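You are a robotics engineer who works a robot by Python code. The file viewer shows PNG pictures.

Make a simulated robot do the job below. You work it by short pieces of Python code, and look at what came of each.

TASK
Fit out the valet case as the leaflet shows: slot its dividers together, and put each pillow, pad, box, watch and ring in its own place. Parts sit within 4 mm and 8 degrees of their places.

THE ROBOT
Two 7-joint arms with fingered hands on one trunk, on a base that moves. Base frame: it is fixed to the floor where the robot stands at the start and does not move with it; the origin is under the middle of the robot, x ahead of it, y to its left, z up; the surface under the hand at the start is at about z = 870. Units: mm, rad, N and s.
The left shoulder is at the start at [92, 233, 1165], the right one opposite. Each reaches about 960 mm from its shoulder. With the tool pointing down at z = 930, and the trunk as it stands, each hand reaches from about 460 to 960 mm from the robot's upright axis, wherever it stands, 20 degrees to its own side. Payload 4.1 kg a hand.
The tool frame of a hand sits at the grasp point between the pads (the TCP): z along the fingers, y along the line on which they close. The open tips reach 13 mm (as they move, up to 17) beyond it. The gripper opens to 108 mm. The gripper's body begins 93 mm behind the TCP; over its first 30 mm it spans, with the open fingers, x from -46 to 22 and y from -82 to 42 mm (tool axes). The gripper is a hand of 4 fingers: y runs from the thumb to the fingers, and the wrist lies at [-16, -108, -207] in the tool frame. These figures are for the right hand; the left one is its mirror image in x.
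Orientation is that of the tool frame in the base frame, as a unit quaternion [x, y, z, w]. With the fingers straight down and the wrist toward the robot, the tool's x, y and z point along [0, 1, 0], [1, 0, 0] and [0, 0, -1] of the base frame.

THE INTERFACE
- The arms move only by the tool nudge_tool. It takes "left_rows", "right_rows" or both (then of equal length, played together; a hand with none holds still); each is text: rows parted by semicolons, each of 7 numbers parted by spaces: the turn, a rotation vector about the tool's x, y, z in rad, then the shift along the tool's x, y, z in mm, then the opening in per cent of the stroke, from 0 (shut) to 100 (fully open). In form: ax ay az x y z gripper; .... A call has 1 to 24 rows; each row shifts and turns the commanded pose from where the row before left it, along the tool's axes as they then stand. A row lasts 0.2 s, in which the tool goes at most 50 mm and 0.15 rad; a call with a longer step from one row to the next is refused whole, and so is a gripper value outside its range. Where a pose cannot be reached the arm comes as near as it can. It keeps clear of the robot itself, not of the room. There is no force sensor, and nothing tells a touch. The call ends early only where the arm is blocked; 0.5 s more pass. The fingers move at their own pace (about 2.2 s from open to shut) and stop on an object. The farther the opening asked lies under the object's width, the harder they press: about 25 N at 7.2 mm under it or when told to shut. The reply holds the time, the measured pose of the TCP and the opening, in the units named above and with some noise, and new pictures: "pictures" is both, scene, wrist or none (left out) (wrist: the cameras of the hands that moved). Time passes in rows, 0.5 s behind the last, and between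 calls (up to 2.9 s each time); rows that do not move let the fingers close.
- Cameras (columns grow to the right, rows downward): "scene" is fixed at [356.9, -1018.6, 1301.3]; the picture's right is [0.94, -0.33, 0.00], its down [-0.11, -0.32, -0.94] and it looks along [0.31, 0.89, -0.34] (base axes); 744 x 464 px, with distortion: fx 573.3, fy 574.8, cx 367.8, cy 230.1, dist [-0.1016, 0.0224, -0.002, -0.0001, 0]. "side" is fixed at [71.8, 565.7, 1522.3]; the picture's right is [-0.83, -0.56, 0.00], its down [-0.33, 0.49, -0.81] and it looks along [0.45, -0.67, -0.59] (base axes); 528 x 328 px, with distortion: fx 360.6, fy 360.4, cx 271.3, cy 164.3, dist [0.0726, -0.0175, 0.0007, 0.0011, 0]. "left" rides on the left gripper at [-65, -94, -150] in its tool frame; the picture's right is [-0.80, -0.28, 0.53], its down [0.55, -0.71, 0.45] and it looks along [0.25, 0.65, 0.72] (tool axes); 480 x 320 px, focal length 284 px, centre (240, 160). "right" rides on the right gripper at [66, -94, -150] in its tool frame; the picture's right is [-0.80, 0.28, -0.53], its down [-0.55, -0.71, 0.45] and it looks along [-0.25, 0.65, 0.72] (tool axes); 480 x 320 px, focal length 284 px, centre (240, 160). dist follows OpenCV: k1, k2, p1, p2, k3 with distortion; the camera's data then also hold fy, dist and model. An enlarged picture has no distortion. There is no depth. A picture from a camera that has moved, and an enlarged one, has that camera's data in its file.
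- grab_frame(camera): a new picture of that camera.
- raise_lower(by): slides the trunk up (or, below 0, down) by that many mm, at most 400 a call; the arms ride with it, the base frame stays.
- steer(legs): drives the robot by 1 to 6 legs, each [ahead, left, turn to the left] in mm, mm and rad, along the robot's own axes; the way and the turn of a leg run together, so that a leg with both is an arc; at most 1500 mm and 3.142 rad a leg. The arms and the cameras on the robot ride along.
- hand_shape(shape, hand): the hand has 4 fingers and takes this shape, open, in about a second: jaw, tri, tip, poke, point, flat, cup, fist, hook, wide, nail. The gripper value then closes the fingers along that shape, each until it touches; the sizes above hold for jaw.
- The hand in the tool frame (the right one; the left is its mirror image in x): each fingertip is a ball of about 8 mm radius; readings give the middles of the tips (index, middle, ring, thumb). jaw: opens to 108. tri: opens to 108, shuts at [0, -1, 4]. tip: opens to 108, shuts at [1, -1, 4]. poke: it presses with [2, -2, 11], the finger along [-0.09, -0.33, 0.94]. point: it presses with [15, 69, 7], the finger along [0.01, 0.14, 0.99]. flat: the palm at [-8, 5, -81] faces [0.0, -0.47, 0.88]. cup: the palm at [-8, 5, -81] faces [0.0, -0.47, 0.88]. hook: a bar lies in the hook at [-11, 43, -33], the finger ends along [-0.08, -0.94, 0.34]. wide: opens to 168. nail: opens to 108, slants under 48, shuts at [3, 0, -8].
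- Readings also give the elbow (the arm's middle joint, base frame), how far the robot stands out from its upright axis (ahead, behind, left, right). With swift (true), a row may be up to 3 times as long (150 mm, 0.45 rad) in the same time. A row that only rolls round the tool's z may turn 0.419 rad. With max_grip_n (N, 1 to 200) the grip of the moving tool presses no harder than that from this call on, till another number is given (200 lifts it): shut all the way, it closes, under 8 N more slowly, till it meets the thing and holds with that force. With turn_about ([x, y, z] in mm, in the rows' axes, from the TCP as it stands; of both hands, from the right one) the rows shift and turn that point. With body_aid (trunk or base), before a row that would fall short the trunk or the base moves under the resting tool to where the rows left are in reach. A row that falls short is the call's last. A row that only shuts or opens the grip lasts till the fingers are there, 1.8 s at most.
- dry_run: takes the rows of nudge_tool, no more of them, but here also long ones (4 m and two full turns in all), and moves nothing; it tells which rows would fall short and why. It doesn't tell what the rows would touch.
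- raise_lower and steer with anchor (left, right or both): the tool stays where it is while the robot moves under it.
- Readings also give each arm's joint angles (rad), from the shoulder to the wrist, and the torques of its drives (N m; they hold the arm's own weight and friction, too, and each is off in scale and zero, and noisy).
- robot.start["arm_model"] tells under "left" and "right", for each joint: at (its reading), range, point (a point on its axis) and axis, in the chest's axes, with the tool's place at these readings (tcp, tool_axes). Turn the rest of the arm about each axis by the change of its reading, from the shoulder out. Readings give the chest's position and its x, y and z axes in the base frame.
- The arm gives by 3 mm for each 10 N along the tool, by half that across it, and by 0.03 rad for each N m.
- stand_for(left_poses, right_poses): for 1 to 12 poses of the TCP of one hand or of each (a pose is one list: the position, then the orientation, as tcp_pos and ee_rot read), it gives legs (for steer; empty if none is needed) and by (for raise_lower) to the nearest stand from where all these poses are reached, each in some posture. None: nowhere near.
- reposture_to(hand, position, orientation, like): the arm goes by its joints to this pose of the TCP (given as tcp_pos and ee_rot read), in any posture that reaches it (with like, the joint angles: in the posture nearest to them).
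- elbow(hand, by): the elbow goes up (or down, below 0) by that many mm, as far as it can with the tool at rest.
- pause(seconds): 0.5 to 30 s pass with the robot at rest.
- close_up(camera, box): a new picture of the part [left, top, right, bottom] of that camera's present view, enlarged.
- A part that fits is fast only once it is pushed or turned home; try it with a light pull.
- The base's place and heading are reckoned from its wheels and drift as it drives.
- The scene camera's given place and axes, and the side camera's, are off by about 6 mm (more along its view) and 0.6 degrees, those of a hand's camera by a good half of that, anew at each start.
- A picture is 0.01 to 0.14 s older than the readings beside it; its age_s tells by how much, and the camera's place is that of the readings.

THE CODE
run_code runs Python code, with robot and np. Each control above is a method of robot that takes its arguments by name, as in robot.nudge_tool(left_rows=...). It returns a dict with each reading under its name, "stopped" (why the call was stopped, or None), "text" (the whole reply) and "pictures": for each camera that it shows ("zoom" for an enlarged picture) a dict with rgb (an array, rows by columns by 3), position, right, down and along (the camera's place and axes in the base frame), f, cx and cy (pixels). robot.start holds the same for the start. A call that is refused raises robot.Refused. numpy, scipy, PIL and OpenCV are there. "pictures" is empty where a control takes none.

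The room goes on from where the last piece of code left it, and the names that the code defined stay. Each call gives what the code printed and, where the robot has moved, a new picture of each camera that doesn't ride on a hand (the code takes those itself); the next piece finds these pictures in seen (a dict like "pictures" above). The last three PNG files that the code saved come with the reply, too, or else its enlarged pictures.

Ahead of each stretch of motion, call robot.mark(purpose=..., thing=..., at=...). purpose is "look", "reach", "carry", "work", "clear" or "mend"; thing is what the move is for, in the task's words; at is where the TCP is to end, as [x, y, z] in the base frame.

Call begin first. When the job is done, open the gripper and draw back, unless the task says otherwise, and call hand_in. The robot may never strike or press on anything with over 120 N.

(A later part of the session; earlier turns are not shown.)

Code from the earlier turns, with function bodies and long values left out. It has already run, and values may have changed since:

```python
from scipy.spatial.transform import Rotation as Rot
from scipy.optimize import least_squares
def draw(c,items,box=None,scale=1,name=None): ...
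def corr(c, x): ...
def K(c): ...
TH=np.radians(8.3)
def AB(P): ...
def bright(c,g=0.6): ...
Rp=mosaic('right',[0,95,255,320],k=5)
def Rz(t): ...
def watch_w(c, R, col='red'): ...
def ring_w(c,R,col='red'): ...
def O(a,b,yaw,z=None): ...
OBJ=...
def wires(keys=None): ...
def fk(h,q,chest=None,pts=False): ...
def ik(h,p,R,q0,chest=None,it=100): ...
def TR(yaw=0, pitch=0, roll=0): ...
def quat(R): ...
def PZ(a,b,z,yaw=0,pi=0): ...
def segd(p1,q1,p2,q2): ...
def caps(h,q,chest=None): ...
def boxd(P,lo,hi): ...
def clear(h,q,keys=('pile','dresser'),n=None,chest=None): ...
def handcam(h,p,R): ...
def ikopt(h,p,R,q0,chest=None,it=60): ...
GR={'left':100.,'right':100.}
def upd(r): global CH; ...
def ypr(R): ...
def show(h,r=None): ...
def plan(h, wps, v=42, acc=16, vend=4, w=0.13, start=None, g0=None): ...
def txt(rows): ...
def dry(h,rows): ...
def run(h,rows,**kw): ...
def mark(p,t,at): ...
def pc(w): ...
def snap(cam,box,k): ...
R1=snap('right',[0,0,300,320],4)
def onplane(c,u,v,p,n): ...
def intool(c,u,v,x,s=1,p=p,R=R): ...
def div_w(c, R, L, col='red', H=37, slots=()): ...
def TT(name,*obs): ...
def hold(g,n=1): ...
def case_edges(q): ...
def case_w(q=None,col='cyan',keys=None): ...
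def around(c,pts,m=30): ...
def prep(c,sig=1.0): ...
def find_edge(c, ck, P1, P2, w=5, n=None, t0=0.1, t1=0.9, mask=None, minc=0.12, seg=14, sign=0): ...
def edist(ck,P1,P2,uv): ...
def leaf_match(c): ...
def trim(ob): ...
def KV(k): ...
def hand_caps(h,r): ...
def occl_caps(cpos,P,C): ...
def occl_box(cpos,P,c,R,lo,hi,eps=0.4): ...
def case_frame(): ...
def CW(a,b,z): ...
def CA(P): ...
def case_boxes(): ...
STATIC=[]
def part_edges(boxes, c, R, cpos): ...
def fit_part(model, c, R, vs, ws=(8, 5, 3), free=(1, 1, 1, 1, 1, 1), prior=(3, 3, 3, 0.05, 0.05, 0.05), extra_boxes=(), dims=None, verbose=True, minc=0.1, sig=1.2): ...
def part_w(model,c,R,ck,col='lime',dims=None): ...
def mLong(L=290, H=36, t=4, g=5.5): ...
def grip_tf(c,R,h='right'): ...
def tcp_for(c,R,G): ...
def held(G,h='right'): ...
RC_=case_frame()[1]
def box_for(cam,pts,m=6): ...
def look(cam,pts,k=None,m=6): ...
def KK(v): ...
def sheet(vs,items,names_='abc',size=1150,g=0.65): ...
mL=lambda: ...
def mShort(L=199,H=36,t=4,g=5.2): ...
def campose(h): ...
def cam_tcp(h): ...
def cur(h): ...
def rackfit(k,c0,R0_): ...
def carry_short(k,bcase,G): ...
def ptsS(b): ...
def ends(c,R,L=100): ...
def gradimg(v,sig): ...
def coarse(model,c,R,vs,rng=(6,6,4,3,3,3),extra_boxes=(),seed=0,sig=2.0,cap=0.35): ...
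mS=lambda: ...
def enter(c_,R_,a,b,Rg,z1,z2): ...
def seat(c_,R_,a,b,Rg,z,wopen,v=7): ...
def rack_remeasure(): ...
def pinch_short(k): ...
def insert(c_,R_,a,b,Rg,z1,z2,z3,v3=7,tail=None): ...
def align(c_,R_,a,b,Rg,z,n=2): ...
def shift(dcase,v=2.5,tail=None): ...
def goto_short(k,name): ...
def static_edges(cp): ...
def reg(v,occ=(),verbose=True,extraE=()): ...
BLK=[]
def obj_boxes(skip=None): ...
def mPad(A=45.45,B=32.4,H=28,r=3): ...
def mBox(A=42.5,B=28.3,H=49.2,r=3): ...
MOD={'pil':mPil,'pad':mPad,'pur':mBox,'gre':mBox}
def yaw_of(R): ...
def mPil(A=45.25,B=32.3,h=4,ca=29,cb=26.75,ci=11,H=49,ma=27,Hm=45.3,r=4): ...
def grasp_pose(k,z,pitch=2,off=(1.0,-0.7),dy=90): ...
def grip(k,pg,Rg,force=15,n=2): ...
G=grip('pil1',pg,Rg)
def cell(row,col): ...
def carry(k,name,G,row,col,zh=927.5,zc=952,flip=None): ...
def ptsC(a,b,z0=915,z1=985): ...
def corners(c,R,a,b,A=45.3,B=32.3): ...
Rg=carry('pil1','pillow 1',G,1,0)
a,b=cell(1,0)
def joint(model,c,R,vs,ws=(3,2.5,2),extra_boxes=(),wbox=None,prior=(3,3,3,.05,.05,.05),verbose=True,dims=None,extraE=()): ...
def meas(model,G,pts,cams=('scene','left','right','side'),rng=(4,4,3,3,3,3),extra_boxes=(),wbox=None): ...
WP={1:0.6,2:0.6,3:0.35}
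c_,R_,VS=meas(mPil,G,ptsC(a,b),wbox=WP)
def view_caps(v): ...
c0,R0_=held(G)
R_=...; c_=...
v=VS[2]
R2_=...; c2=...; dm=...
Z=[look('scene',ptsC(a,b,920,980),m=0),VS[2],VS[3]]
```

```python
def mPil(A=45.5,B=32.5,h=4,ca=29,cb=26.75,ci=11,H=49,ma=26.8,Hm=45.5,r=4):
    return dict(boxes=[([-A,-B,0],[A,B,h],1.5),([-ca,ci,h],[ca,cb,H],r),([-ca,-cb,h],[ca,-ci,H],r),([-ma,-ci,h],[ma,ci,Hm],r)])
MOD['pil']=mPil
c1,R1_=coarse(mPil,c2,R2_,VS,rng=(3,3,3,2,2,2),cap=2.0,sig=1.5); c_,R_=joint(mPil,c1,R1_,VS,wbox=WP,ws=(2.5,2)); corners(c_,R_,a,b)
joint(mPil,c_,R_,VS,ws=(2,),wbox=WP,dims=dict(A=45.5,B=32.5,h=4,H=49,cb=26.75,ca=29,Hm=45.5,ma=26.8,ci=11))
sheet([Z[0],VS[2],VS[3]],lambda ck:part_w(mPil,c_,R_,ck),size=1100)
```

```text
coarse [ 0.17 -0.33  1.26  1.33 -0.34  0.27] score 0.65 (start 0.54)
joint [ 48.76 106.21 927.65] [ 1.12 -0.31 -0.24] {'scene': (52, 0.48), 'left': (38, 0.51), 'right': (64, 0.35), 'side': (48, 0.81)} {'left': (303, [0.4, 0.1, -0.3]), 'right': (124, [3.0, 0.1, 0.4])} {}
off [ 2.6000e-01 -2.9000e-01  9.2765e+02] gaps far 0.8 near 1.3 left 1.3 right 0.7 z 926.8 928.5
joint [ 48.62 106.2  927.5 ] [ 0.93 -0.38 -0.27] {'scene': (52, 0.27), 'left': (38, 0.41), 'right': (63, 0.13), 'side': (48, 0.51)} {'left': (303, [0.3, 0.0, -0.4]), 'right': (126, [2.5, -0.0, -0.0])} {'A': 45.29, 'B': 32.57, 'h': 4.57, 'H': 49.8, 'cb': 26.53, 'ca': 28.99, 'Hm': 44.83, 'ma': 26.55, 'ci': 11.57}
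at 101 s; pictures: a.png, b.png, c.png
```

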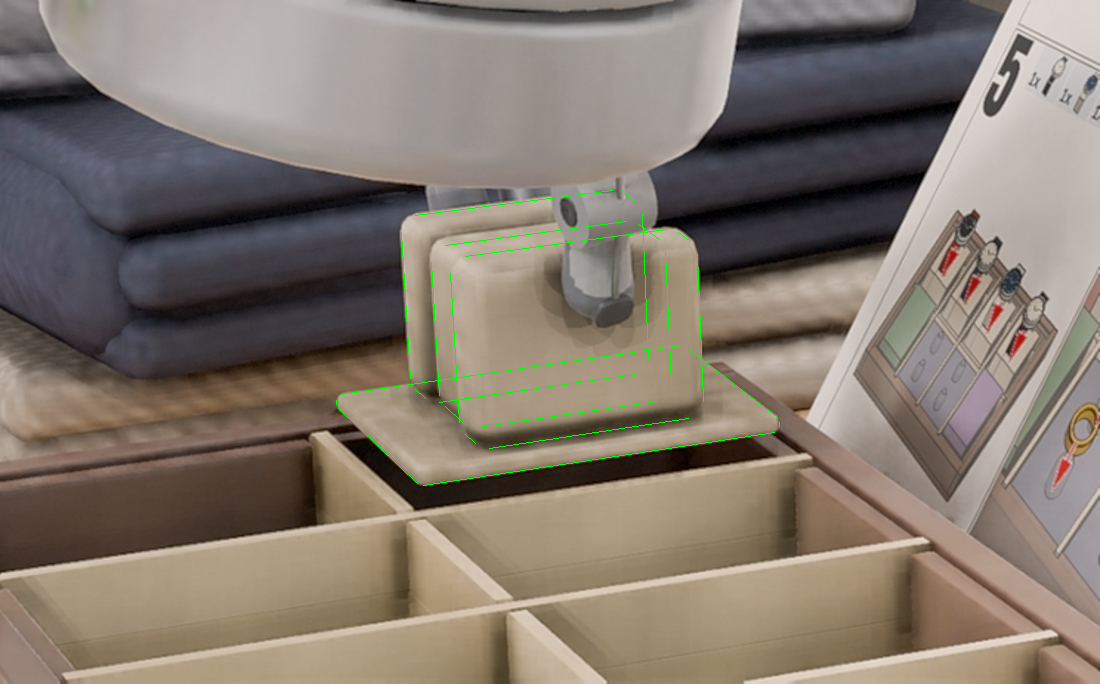

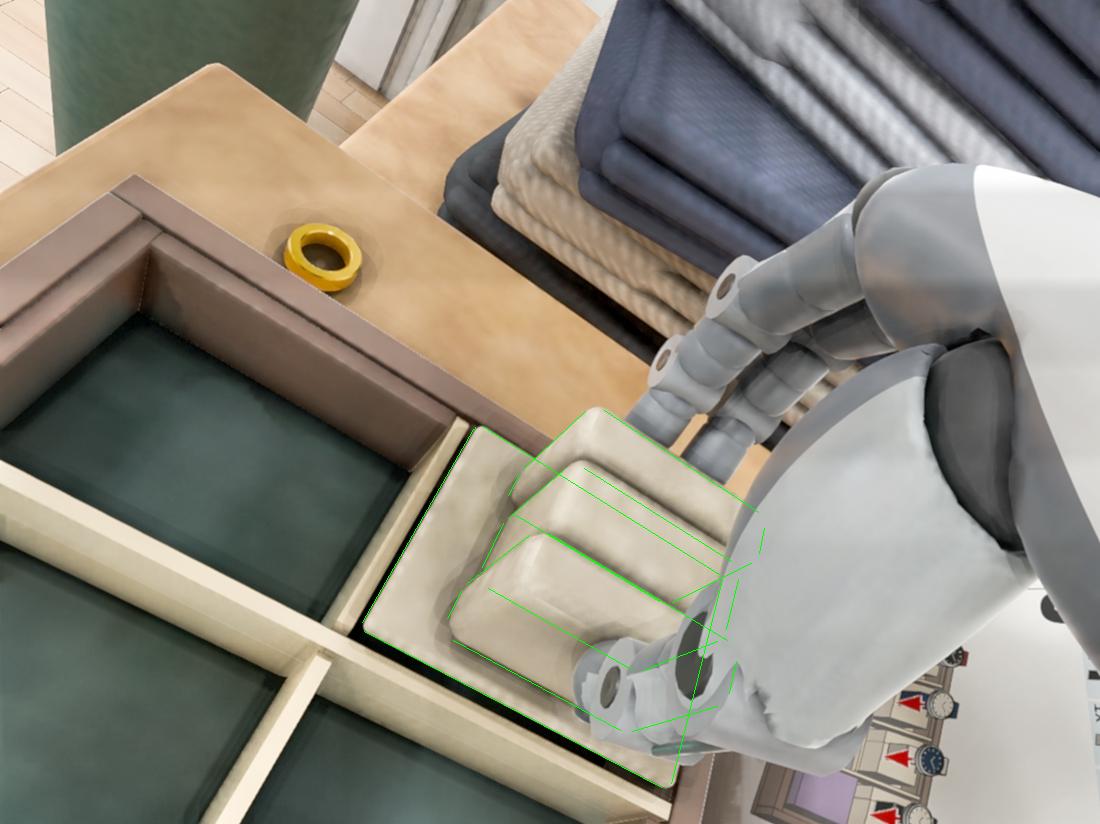

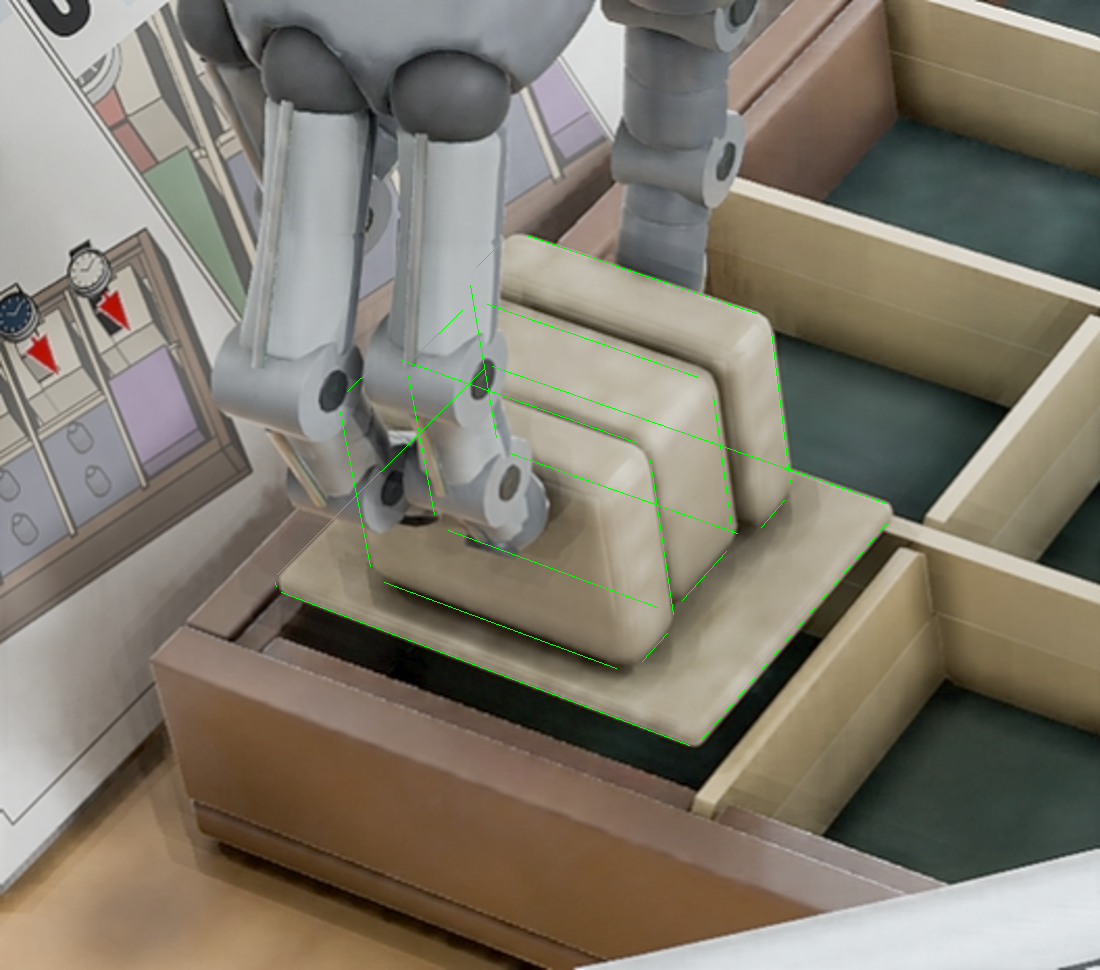

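```python
def mPil(A=45.4,B=32.5,h=4.7,ca=29,cb=26.5,ci=11.5,H=49.8,ma=26.5,Hm=44.9,r=4):
    return dict(boxes=[([-A,-B,0],[A,B,h],1.5),([-ca,ci,h],[ca,cb,H],r),([-ca,-cb,h],[ca,-ci,H],r),([-ma,-ci,h],[ma,ci,Hm],r)])
MOD['pil']=mPil
def meas(model,G,pts,cams=('scene','left','right','side'),rng=(4,4,3,3,3,3),extra_boxes=(),wbox=None,cap=1.5):
    c,R=held(G) if isinstance(G,tuple) else G
    VS=[snap('right',[0,20,400,320],3) if cam=='right' else look(cam,pts if cam!='left' else [CW(a,b,z) for a in(-112,112) for b in(-160,160) for z in(905,960)]) for cam in cams]
    B=model()['boxes']; occ=[(c,R,np.array(b[0])-4,np.array(b[1])+4) for b in B]
    for v in VS:
        if v['cam'] in('left','right'): reg(v,occ,verbose=False)
    print('pred',CA(c).round(2),np.degrees(Rot.from_matrix(RC_.T@R).as_euler('xyz')).round(2))
    c,R=coarse(model,c,R,VS,rng=rng,extra_boxes=list(extra_boxes)+BLK,cap=cap,sig=1.6)
    c,R=joint(model,c,R,VS,extra_boxes=extra_boxes,wbox=wbox,ws=(2.5,2))
    return c,R,VS
def enter(c_,R_,a,b,Rg,z1,z2):
    G=grip_tf(c_,R_); p1,R1_=tcp_for(CW(a,b,z1),Rg,G); p2,_=tcp_for(CW(a,b,z2),Rg,G)
    rows,_,_=plan('right',[dict(p=p1,R=R1_,r=0,v=1.8),dict(p=p2,v=2.8)],vend=2,w=0.3); run('right',rows); return G
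c_,R_=joint(mPil,c_,R_,VS,wbox=WP,ws=(2,))
G=enter(c_,R_,48.6,106.5,Rg,924.5,913.5)
c_,R_,VS=meas(mPil,G,ptsC(a,b,905,970),wbox=WP,rng=(2,2,5,4,4,2)); corners(c_,R_,a,b)
sheet([VS[0],VS[2],VS[3]],lambda ck:part_w(mPil,c_,R_,ck),size=800)
```

```text
joint [ 48.69 106.2  927.45] [ 0.88 -0.31 -0.24] {'scene': (53, 0.53), 'left': (38, 0.43), 'right': (64, 0.21), 'side': (48, 0.57)} {'left': (303, [0.4, -0.0, -0.3]), 'right': (126, [2.4, -0.1, -0.1])} {}
right t 103.0 ab [578.3  87.8 961.1] ypr [90.19  1.49 -0.11] w 47.8 q [ 1.34  0.39 -1.19  1.67  1.54 -0.99 -0.27] elb [ 465. -264. 1160.] stop None
pred [ 49.03 106.7  914.29] [-0.06 -0.2  -0.21]
coarse [-0.22 -0.15 -0.53 -0.13 -0.29 -0.54] score 0.69 (start 0.62)
joint [ 48.66 106.76 913.84] [ 0.14 -0.32 -0.42] {'scene': (44, 0.96), 'left': (20, 0.78), 'right': (38, 0.35), 'side': (32, 0.96)} {'left': (301, [0.5, 0.1, -0.3]), 'right': (134, [1.0, -0.1, -0.0])} {}
off [1.6000e-01 2.6000e-01 9.1384e+02] gaps far 0.8 near 1.1 left 0.6 right 1.1 z 913.5 914.2
at 103 s; pictures: scene, side, a.png, b.png, c.png
```

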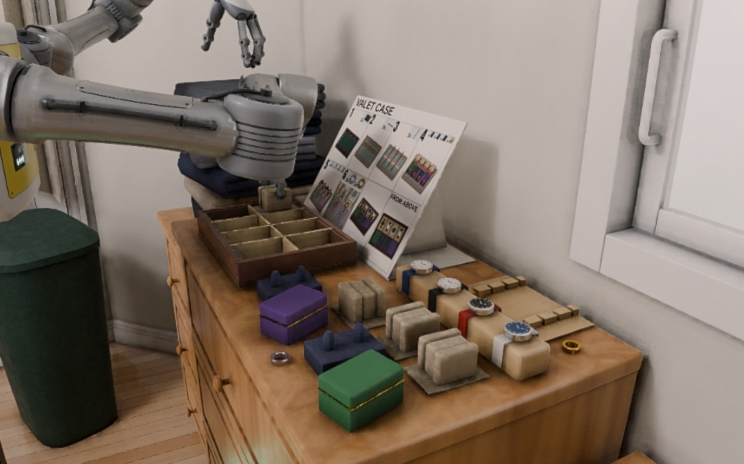

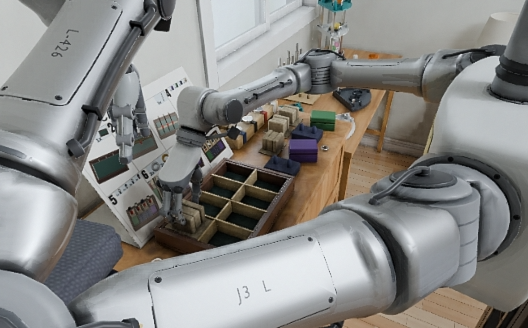

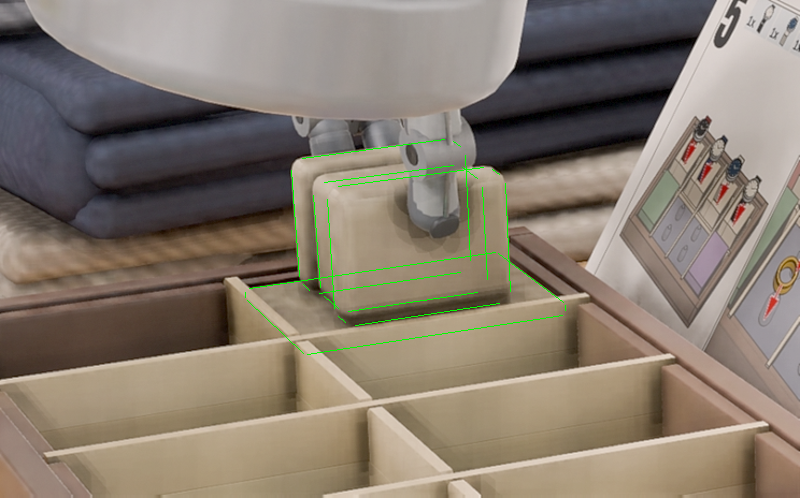

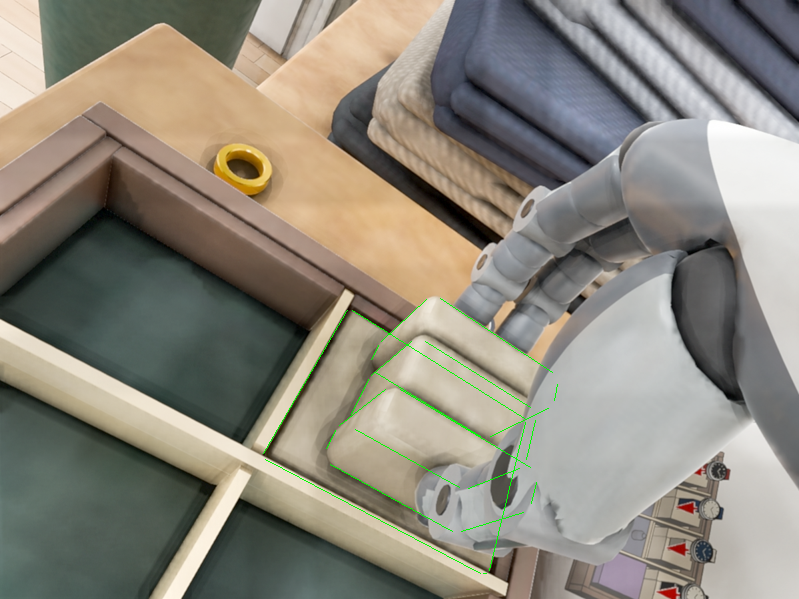

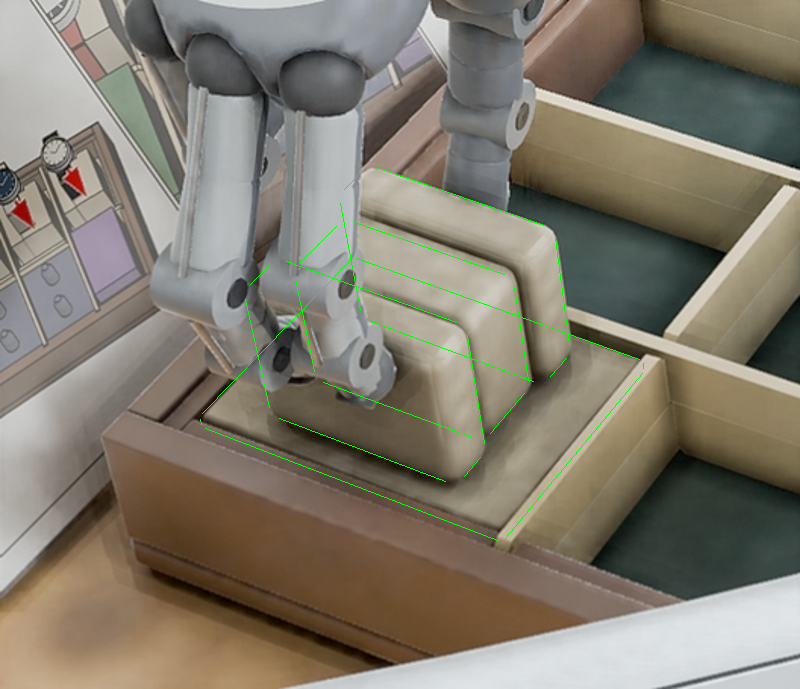

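```python
def release(c_,a,b,z,wopen,n=2,v=7):
    d=np.array([a,b,z])-CA(c_); shift([[d[0],d[1],d[2]]],v=v,tail=np.vstack([hold(GR['right'],1),hold(pc(wopen),n)]))
release(c_,48.6,106.5,886.0,61)
c_,R_,VS=meas(mPil,[CW(a,b,885.2),Rg],ptsC(a,b,895,945),cams=('scene','left','right','side'),wbox=WP,rng=(2,2,4,3,3,2)); corners(c_,R_,a,b)
sheet([VS[0],VS[2],VS[3]],lambda ck:part_w(mPil,c_,R_,ck),size=800)
```

```text
right t 105.7 ab [578.6  87.  931.9] ypr [90.19  1.49 -0.11] w 60.7 q [ 1.32  0.39 -1.23  1.65  1.53 -0.95 -0.29] elb [ 464. -265. 1145.] stop None
pred [ 48.5 106.5 885.2] [0. 0. 0.]
coarse [ 0.18 -1.48  1.02 -1.44  0.15  0.23] score 0.72 (start 0.61)
joint [ 48.72 105.14 885.95] [-1.23 -0.04  0.03] {'scene': (21, 0.83), 'left': (14, 0.69), 'right': (39, 0.24), 'side': (16, 0.47)} {'left': (279, [0.2, -0.8, -0.2]), 'right': (140, [0.5, 0.4, -0.4])} {}
off [ 2.2000e-01 -1.3600e+00  8.8595e+02] gaps far 1.0 near 1.4 left 2.5 right -0.2 z 885.2 886.7
at 106 s; pictures: scene, side, a.png, b.png, c.png
```

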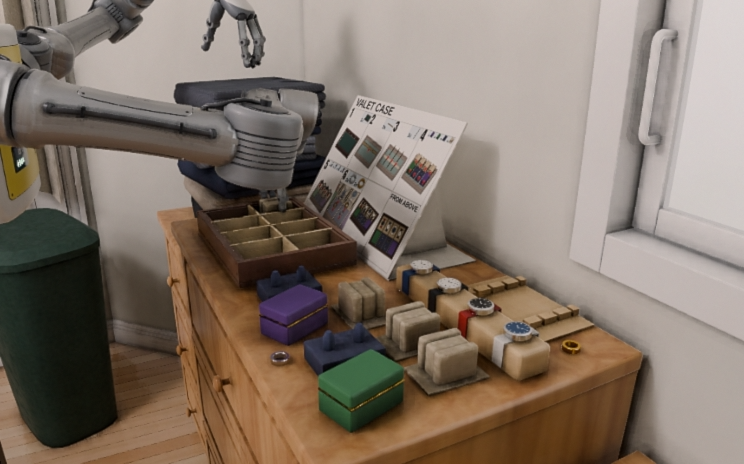

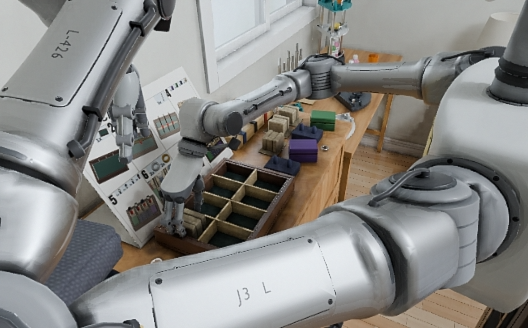

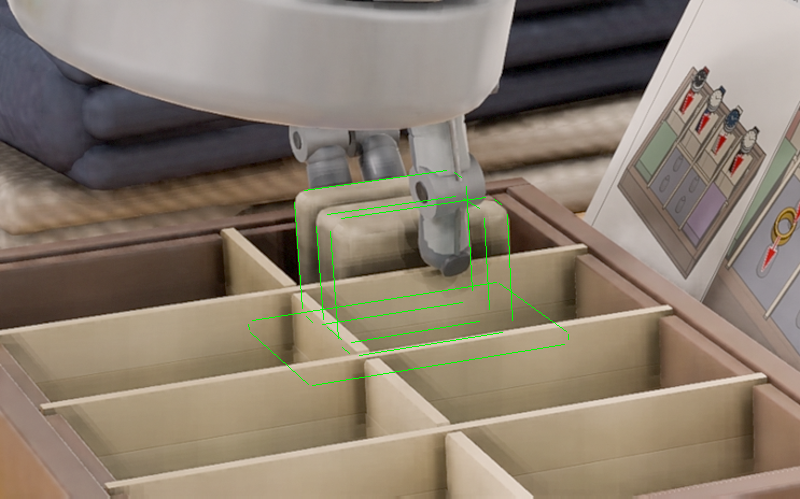

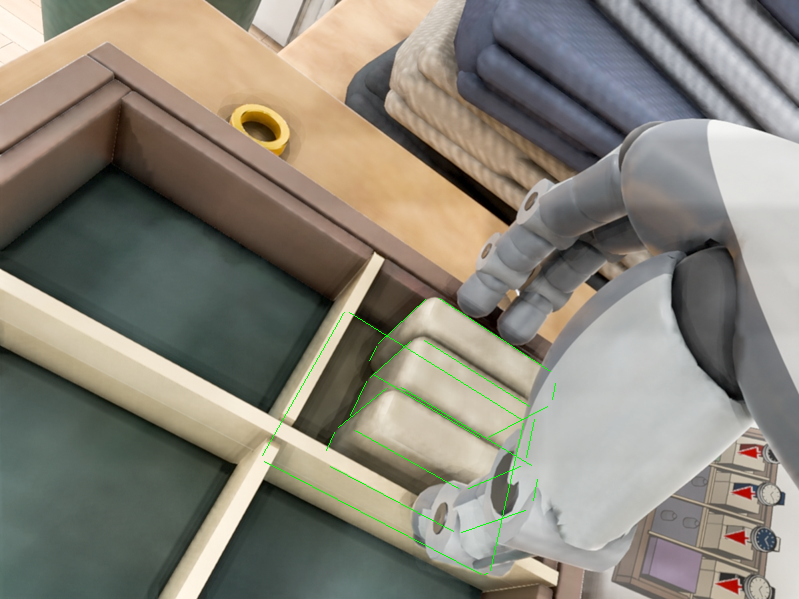

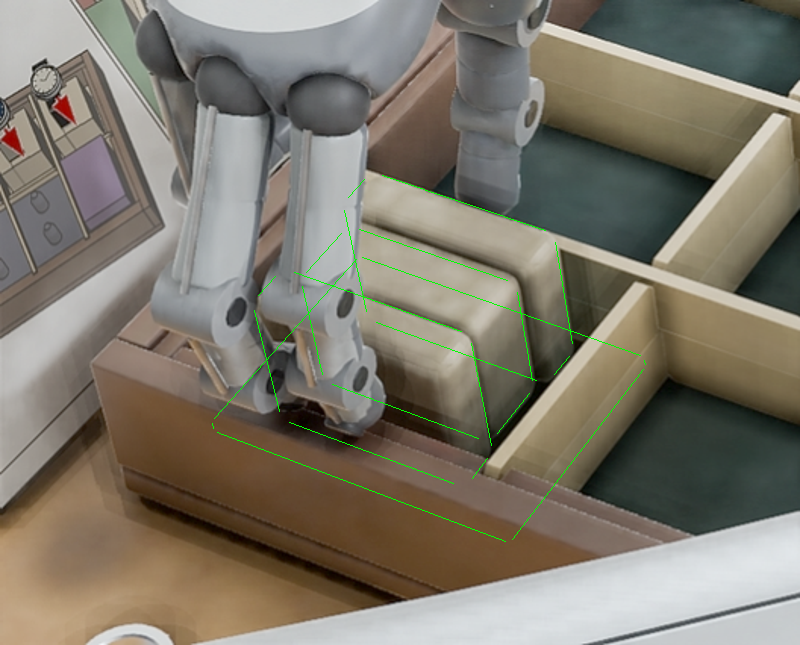

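```python
PLACED={'pil1':(CW(48.7,106.2,885.2),RC_)}; OBJ.pop('pil1')
def add_blk(k,m): BLK.extend([(*PLACED[k],bx[0],bx[1]) for bx in m()['boxes']])
add_blk('pil1',mPil)
Sp2=snap('scene',[245,255,500,435],6); Dp2=snap('side',[228,103,345,175],6)
for k in ['pil2','pil3','pil4','pad1','pad2','purple','green']:
    m=MOD[k[:3]]; vs=[Sp2,Dp2,Rp,R1] if k!='green' else [Sp2,Dp2]
    c,R=OBJ[k]; c=np.array([c[0],c[1],871.5]); R=Rz(TH+np.radians(yaw_of(R)))
    c,R=coarse(m,c,R,vs,rng=(2,2,1,0.01,0.01,2),extra_boxes=obj_boxes(k),cap=1.5,sig=1.6)
    print(k,end=' '); c,R,dm=fit_part(m,c,R,vs,ws=(2.5,2),free=(1,1,1,0,0,1),extra_boxes=obj_boxes(k)); OBJ[k]=(c,R)
ZT=float(np.median([OBJ[k][0][2] for k in OBJ if k[:3] in MOD])); print(ZT)
def goto(pg,Rg,name,w,zc=985,hover=14,rise=None,via=None):
    p,R=cur('right'); wps=[dict(p=np.array([p[0],p[1],zc]),r=30,v=25)]
    if via is not None: wps+=via
    wps+=[dict(p=np.array([pg[0],pg[1],max(zc-10,pg[2]+hover+25)]),R=Rg,r=30,g=pc(w)),dict(p=pg+[0,0,hover],v=16)]
    rows,PPp,_=plan('right',wps,v=44,w=0.14); d=dry('right',rows)['text']; print(len(rows),d[:22])
    if not d.startswith('every'): print(d); return False
    mark('reach',name,pg); run('right',rows); e=AB(cur('right')[0]-pg-[0,0,hover]); print('err',e.round(1)); return np.abs(e).max()<4
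pg,Rg=grasp_pose('pil2',47.8); print(AB(pg),ypr(Rg))
if goto(pg,Rg,'pillow 2',64): G=grip('pil2',pg,Rg)
```

```text
coarse [-0.06  2.   -0.52 -0.01 -0.01 -0.01] score 0.59 (start 0.47)
pil2 fit n=207 med=0.80 in=0.97 case [  30.7  -325.85  872.07] ab [ 567.6 -345.2  872.1] rot(deg xyz vs case) [-1.000e-02 -1.000e-02  8.903e+01] {} sd [0.103 0.082 0.128 0.003]
coarse [ 0.2   0.36  0.99 -0.01 -0.01  0.13] score 0.56 (start 0.52)
pil3 fit n=166 med=0.98 in=0.96 case [  56.27 -430.67  872.7 ] ab [ 594.4 -449.7  872.7] rot(deg xyz vs case) [-0.01 -0.01 -0.61] {} sd [0.101 0.087 0.102 0.004]
coarse [ 0.52  0.92  0.93 -0.01  0.01  0.25] score 0.54 (start 0.42)
pil4 fit n=186 med=0.56 in=0.90 case [  54.83 -515.92  872.13] ab [ 594.  -535.   872.1] rot(deg xyz vs case) [-0.01  0.01 -3.1 ] {} sd [0.082 0.073 0.077 0.002]
coarse [-0.11 -0.13  0.28  0.01  0.   -0.03] score 0.49 (start 0.49)
pad1 fit n=92 med=0.30 in=1.00 case [ -45.94 -220.    871.99] ab [ 489.7 -240.3  872. ] rot(deg xyz vs case) [ 0.01  0.   -0.83] {} sd [0.086 0.08  0.162 0.003]
coarse [ 0.    0.02  0.22  0.    0.   -0.14] score 0.65 (start 0.64)
pad2 fit n=142 med=0.39 in=1.00 case [ -48.61 -429.56  871.74] ab [ 489.5 -449.8  871.7] rot(deg xyz vs case) [ 0.    0.   -0.78] {} sd [0.057 0.061 0.085 0.002]
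coarse [-0.52 -0.78  0.99  0.01  0.01  0.44] score 0.67 (start 0.58)
purple fit n=124 med=0.53 in=0.99 case [ -74.69 -317.17  872.77] ab [ 462.1 -337.8  872.8] rot(deg xyz vs case) [1.000e-02 1.000e-02 2.467e+01] {} sd [0.102 0.062 0.086 0.003]
coarse [-0.58 -0.74  0.88  0.    0.   -0.05] score 0.69 (start 0.60)
green fit n=61 med=0.20 in=0.98 case [ -72.11 -523.59  872.55] ab [ 467.1 -544.2  872.6] rot(deg xyz vs case) [ 0.    0.   15.38] {} sd [0.155 0.202 0.165 0.004]
872.1265913453904
[ 566.90660952 -344.19994943  919.92659135] [-2.88046035e-01  2.00000000e+00 -3.69361952e-17]
18 every row is in reach

right t 110.3 ab [ 566.2 -342.5  933.7] ypr [-0.19  1.79  0.04] w 63.8 q [ 0.81  1.21 -1.04  2.2   0.65 -1.13  1.18] elb [ 283. -558. 1147.] stop None
err [-0.1  0.8  0.1]
right t 112.5 ab [ 566.9 -345.   921.3] ypr [-0.11  2.11  0.01] w 48.9 q [ 0.78  1.19 -1.05  2.19  0.6  -1.12  1.18] elb [ 278. -557. 1137.] stop None
[[9.6, 31.6, 4.0], [-9.6, 31.9, 4.4], [-27.3, -8.0, -63.3], [-3.2, -33.0, 3.0]]
coarse [ 0.2   0.03  0.59  0.53  1.07 -0.59] score 0.94 (start 0.82)
fit n=67 med=0.68 in=0.94 case [  30.93 -325.86  872.35] ab [ 567.8 -345.2  872.4] rot(deg xyz vs case) [ 0.36  1.19 87.39] {} sd [0.317 0.26  0.168 0.006 0.004 0.006]
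G [-0.4 -0.6 48.4]
at 112 s; pictures: scene, side, a.png, b.png, c.png
```

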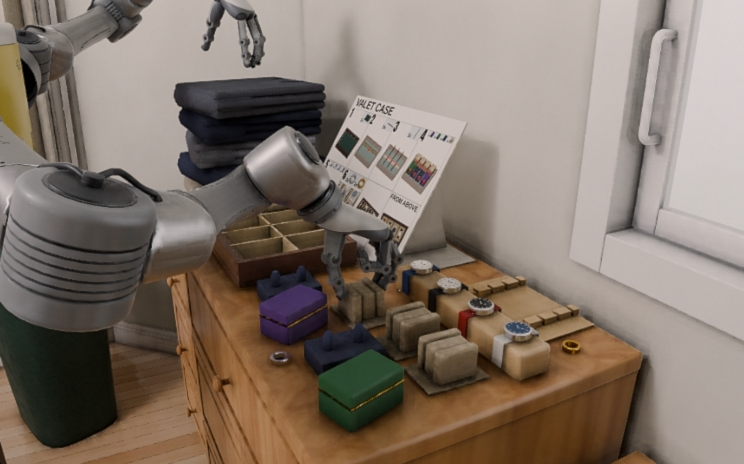

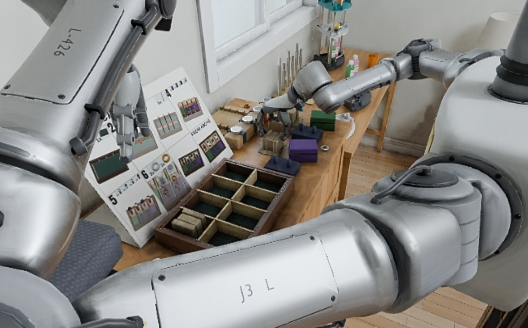

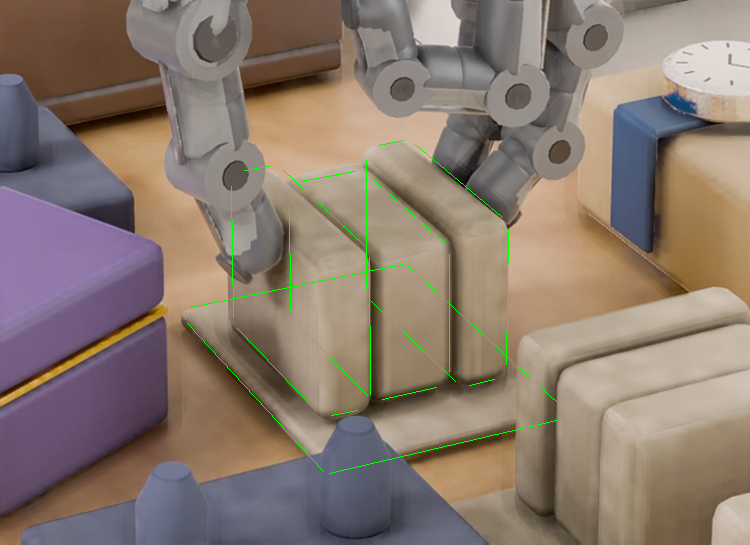

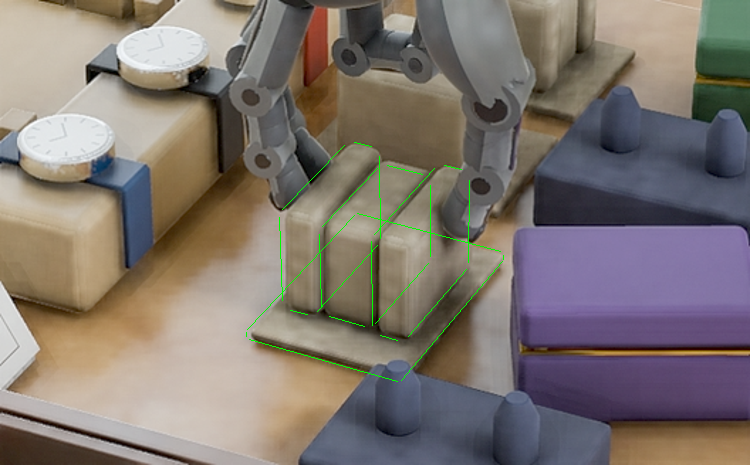

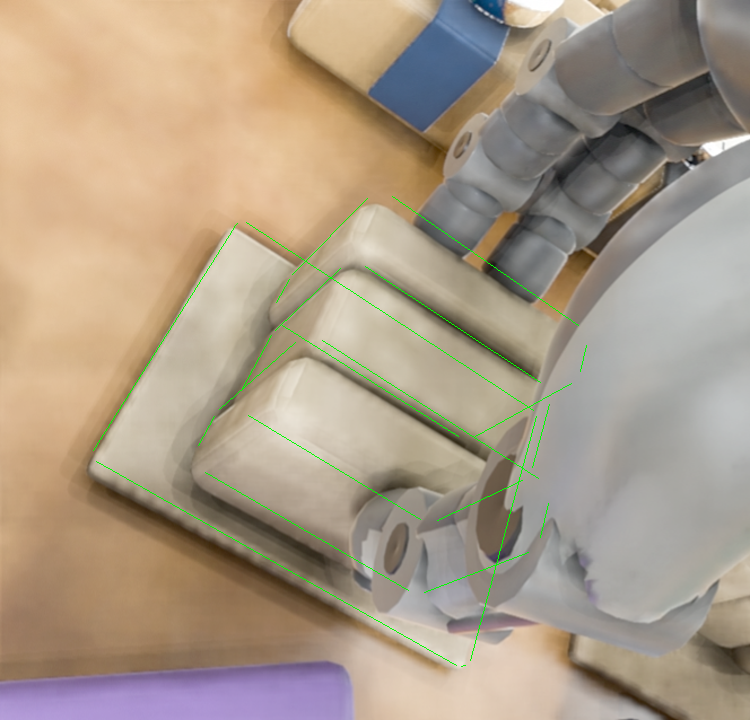

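```python
OBJ.pop('pil2')
Rg=carry('pil2','pillow 2',G,1,1); a,b=cell(1,1)
c_,R_,VS=meas(mPil,G,ptsC(a,b),wbox=WP,rng=(4,4,3,3,3,3)); corners(c_,R_,a,b)
sheet([VS[0],VS[2],VS[3]],lambda ck:part_w(mPil,c_,R_,ck),size=900)
```

```text
[581.8  14.8 975.8] [92.5  2.5  1.1]
19 every row is in reach

right t 116.8 ab [584.3  16.2 976.6] ypr [92.25  2.5   0.92] w 47.6 q [ 1.31  0.55 -1.13  1.72  1.7  -1.04 -0.42] elb [ 460. -323. 1168.] stop None
pred [ 51.75  36.41 927.85] [-1.0000e-02  2.2000e-01  1.7978e+02]
coarse [ 0.19  1.36 -0.77 -0.76 -1.33  1.56] score 0.73 (start 0.50)
joint [ 51.63  35.26 927.14] [  -0.89   -1.06 -178.38] {'scene': (60, 0.57), 'left': (46, 0.42), 'right': (64, 0.3), 'side': (49, 0.51)} {'left': (332, [0.4, 0.2, 0.1]), 'right': (179, [1.0, -1.4, 0.4])} {}
off [ 3.1300e+00 -2.4000e-01  9.2714e+02] gaps far -2.8 near 3.4 left 0.2 right -0.3 z 925.8 928.5
at 117 s; pictures: scene, side, a.png, b.png, c.png
```

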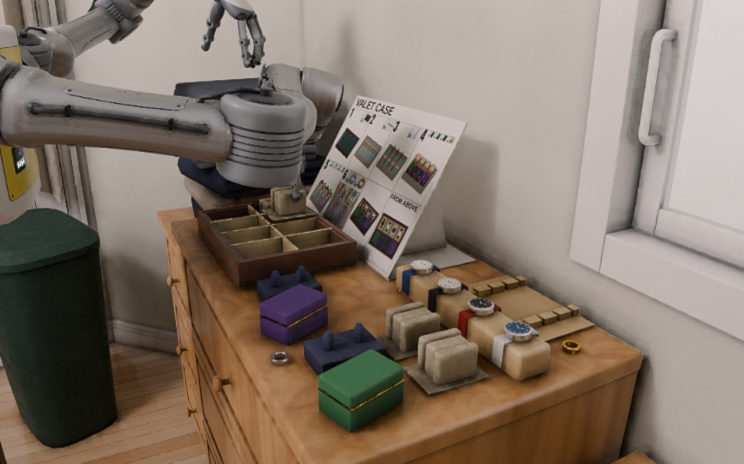

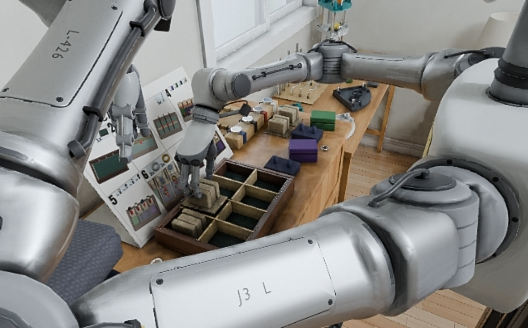

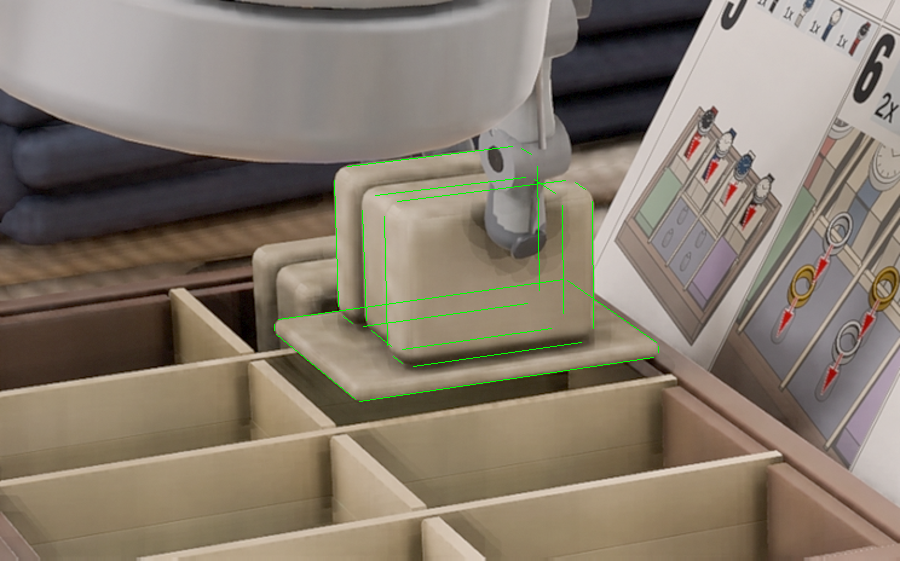

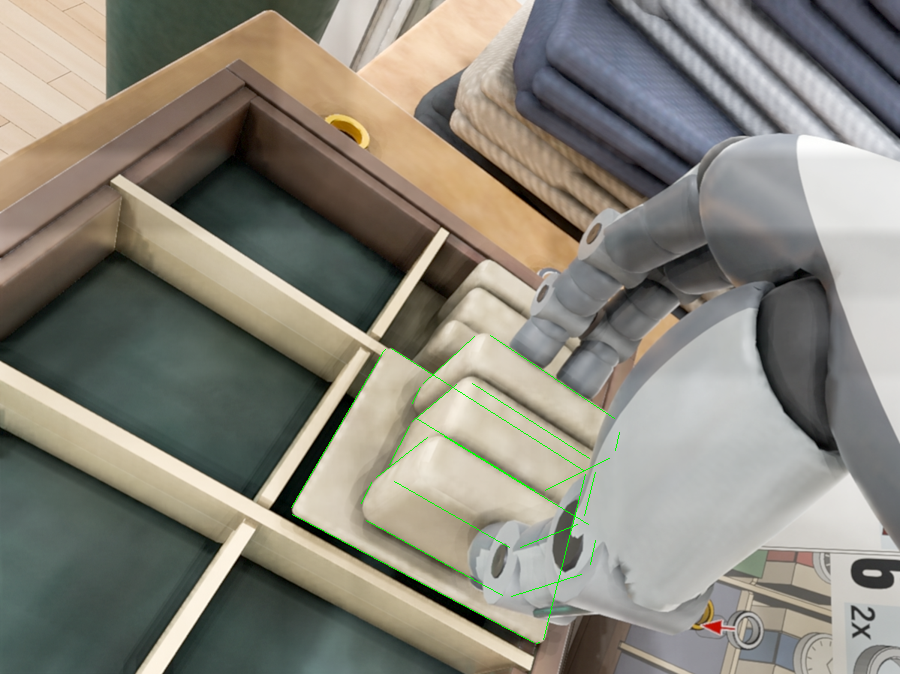

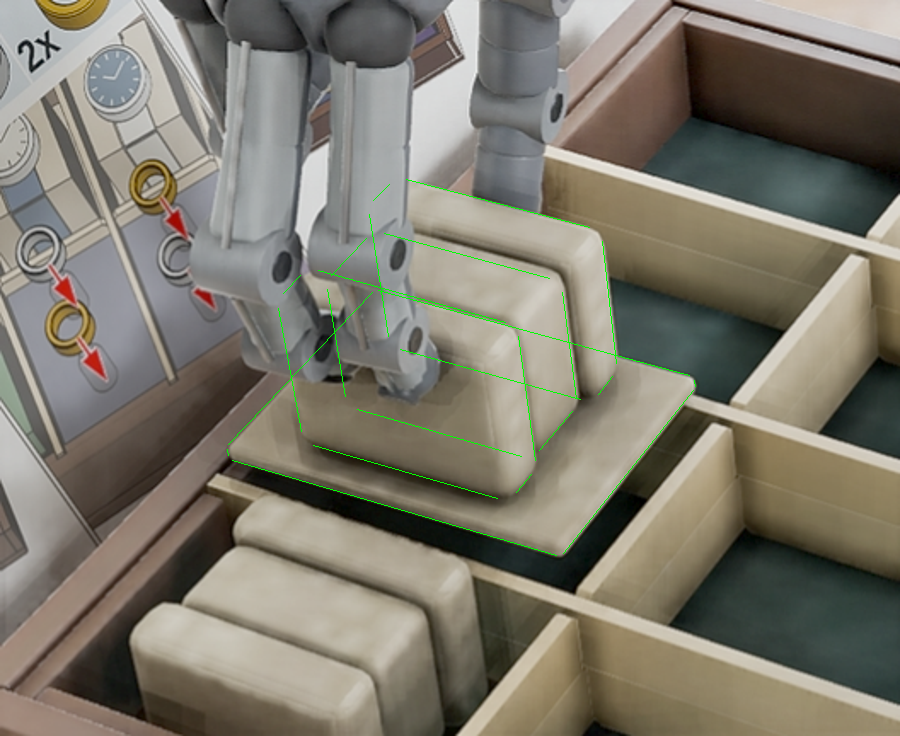

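```python
G=align(c_,R_,48.6,35.4,Rg,923.5,n=3)
c_,R_,VS=meas(mPil,G,ptsC(a,b),wbox=WP,rng=(2.5,2.5,2.5,2,2,2)); corners(c_,R_,a,b)
sheet([VS[2]],lambda ck:part_w(mPil,c_,R_,ck),size=900)
```

```text
right t 118.6 ab [579.5  15.8 971.6] ypr [ 9.088e+01  1.840e+00 -3.000e-02] w 47.7 q [ 1.31  0.56 -1.15  1.76  1.64 -1.02 -0.36] elb [ 459. -329. 1166.] stop None
pred [ 47.48  34.62 922.54] [-2.0000e-01 -1.7000e-01 -1.7979e+02]
coarse [-0.15  0.92  1.5   1.95  0.52 -0.35] score 0.72 (start 0.68)
joint [ 47.69  33.92 923.95] [  1.26   0.83 179.86] {'scene': (59, 1.06), 'left': (40, 0.61), 'right': (67, 0.42), 'side': (43, 0.82)} {'left': (322, [0.6, 0.4, 0.1]), 'right': (165, [0.9, -0.9, 0.1])} {}
off [-8.1000e-01 -1.5800e+00  9.2395e+02] gaps far 1.9 near 0.3 left 2.7 right -0.5 z 922.6 925.3
at 119 s; pictures: scene, side, a.png
```

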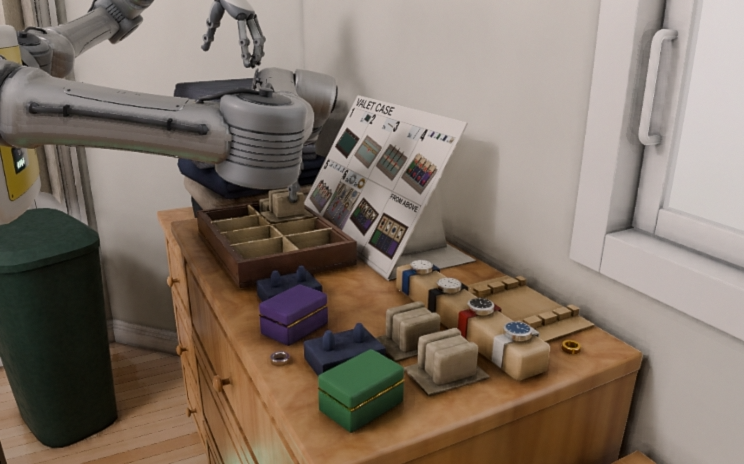

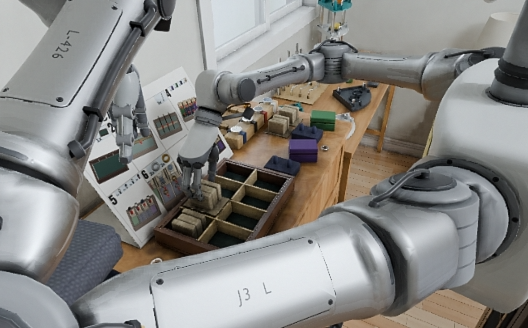

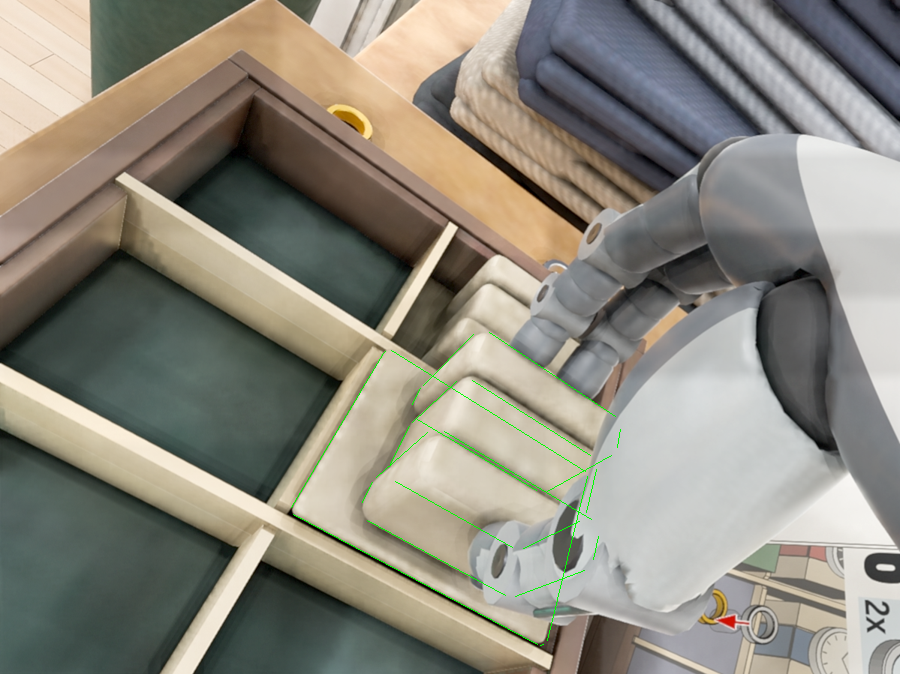

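```python
def refit(model,G,VS,wbox=None,rng=(2.5,2.5,2.5,.3,.3,.5),extra_boxes=()):
    c,R=held(G); c,R=coarse(model,c,R,VS,rng=rng,extra_boxes=list(extra_boxes)+BLK,cap=1.0,sig=1.6)
    return joint(model,c,R,VS,wbox=wbox,ws=(2.5,2),prior=(2,2,2,.002,.002,.005),extra_boxes=extra_boxes)
c_,R_=refit(mPil,G,VS,WP); corners(c_,R_,a,b)
sheet([VS[0],VS[2],VS[3]],lambda ck:part_w(mPil,c_,R_,ck),size=1000)
```

```text
coarse [-0.04  0.05  2.09  0.22  0.17 -0.21] score 0.80 (start 0.76)
joint [ 47.56  34.82 924.81] [ 2.0000e-02  3.4000e-01 -1.7991e+02] {'scene': (63, 0.94), 'left': (40, 0.62), 'right': (42, 0.37), 'side': (41, 1.16)} {'left': (322, [0.4, 0.2, 0.0]), 'right': (165, [0.9, -1.3, -0.2])} {}
off [-9.4000e-01 -6.8000e-01  9.2481e+02] gaps far 2.1 near 0.2 left 1.8 right 0.5 z 924.5 925.1
at 119 s; pictures: a.png, b.png, c.png
```

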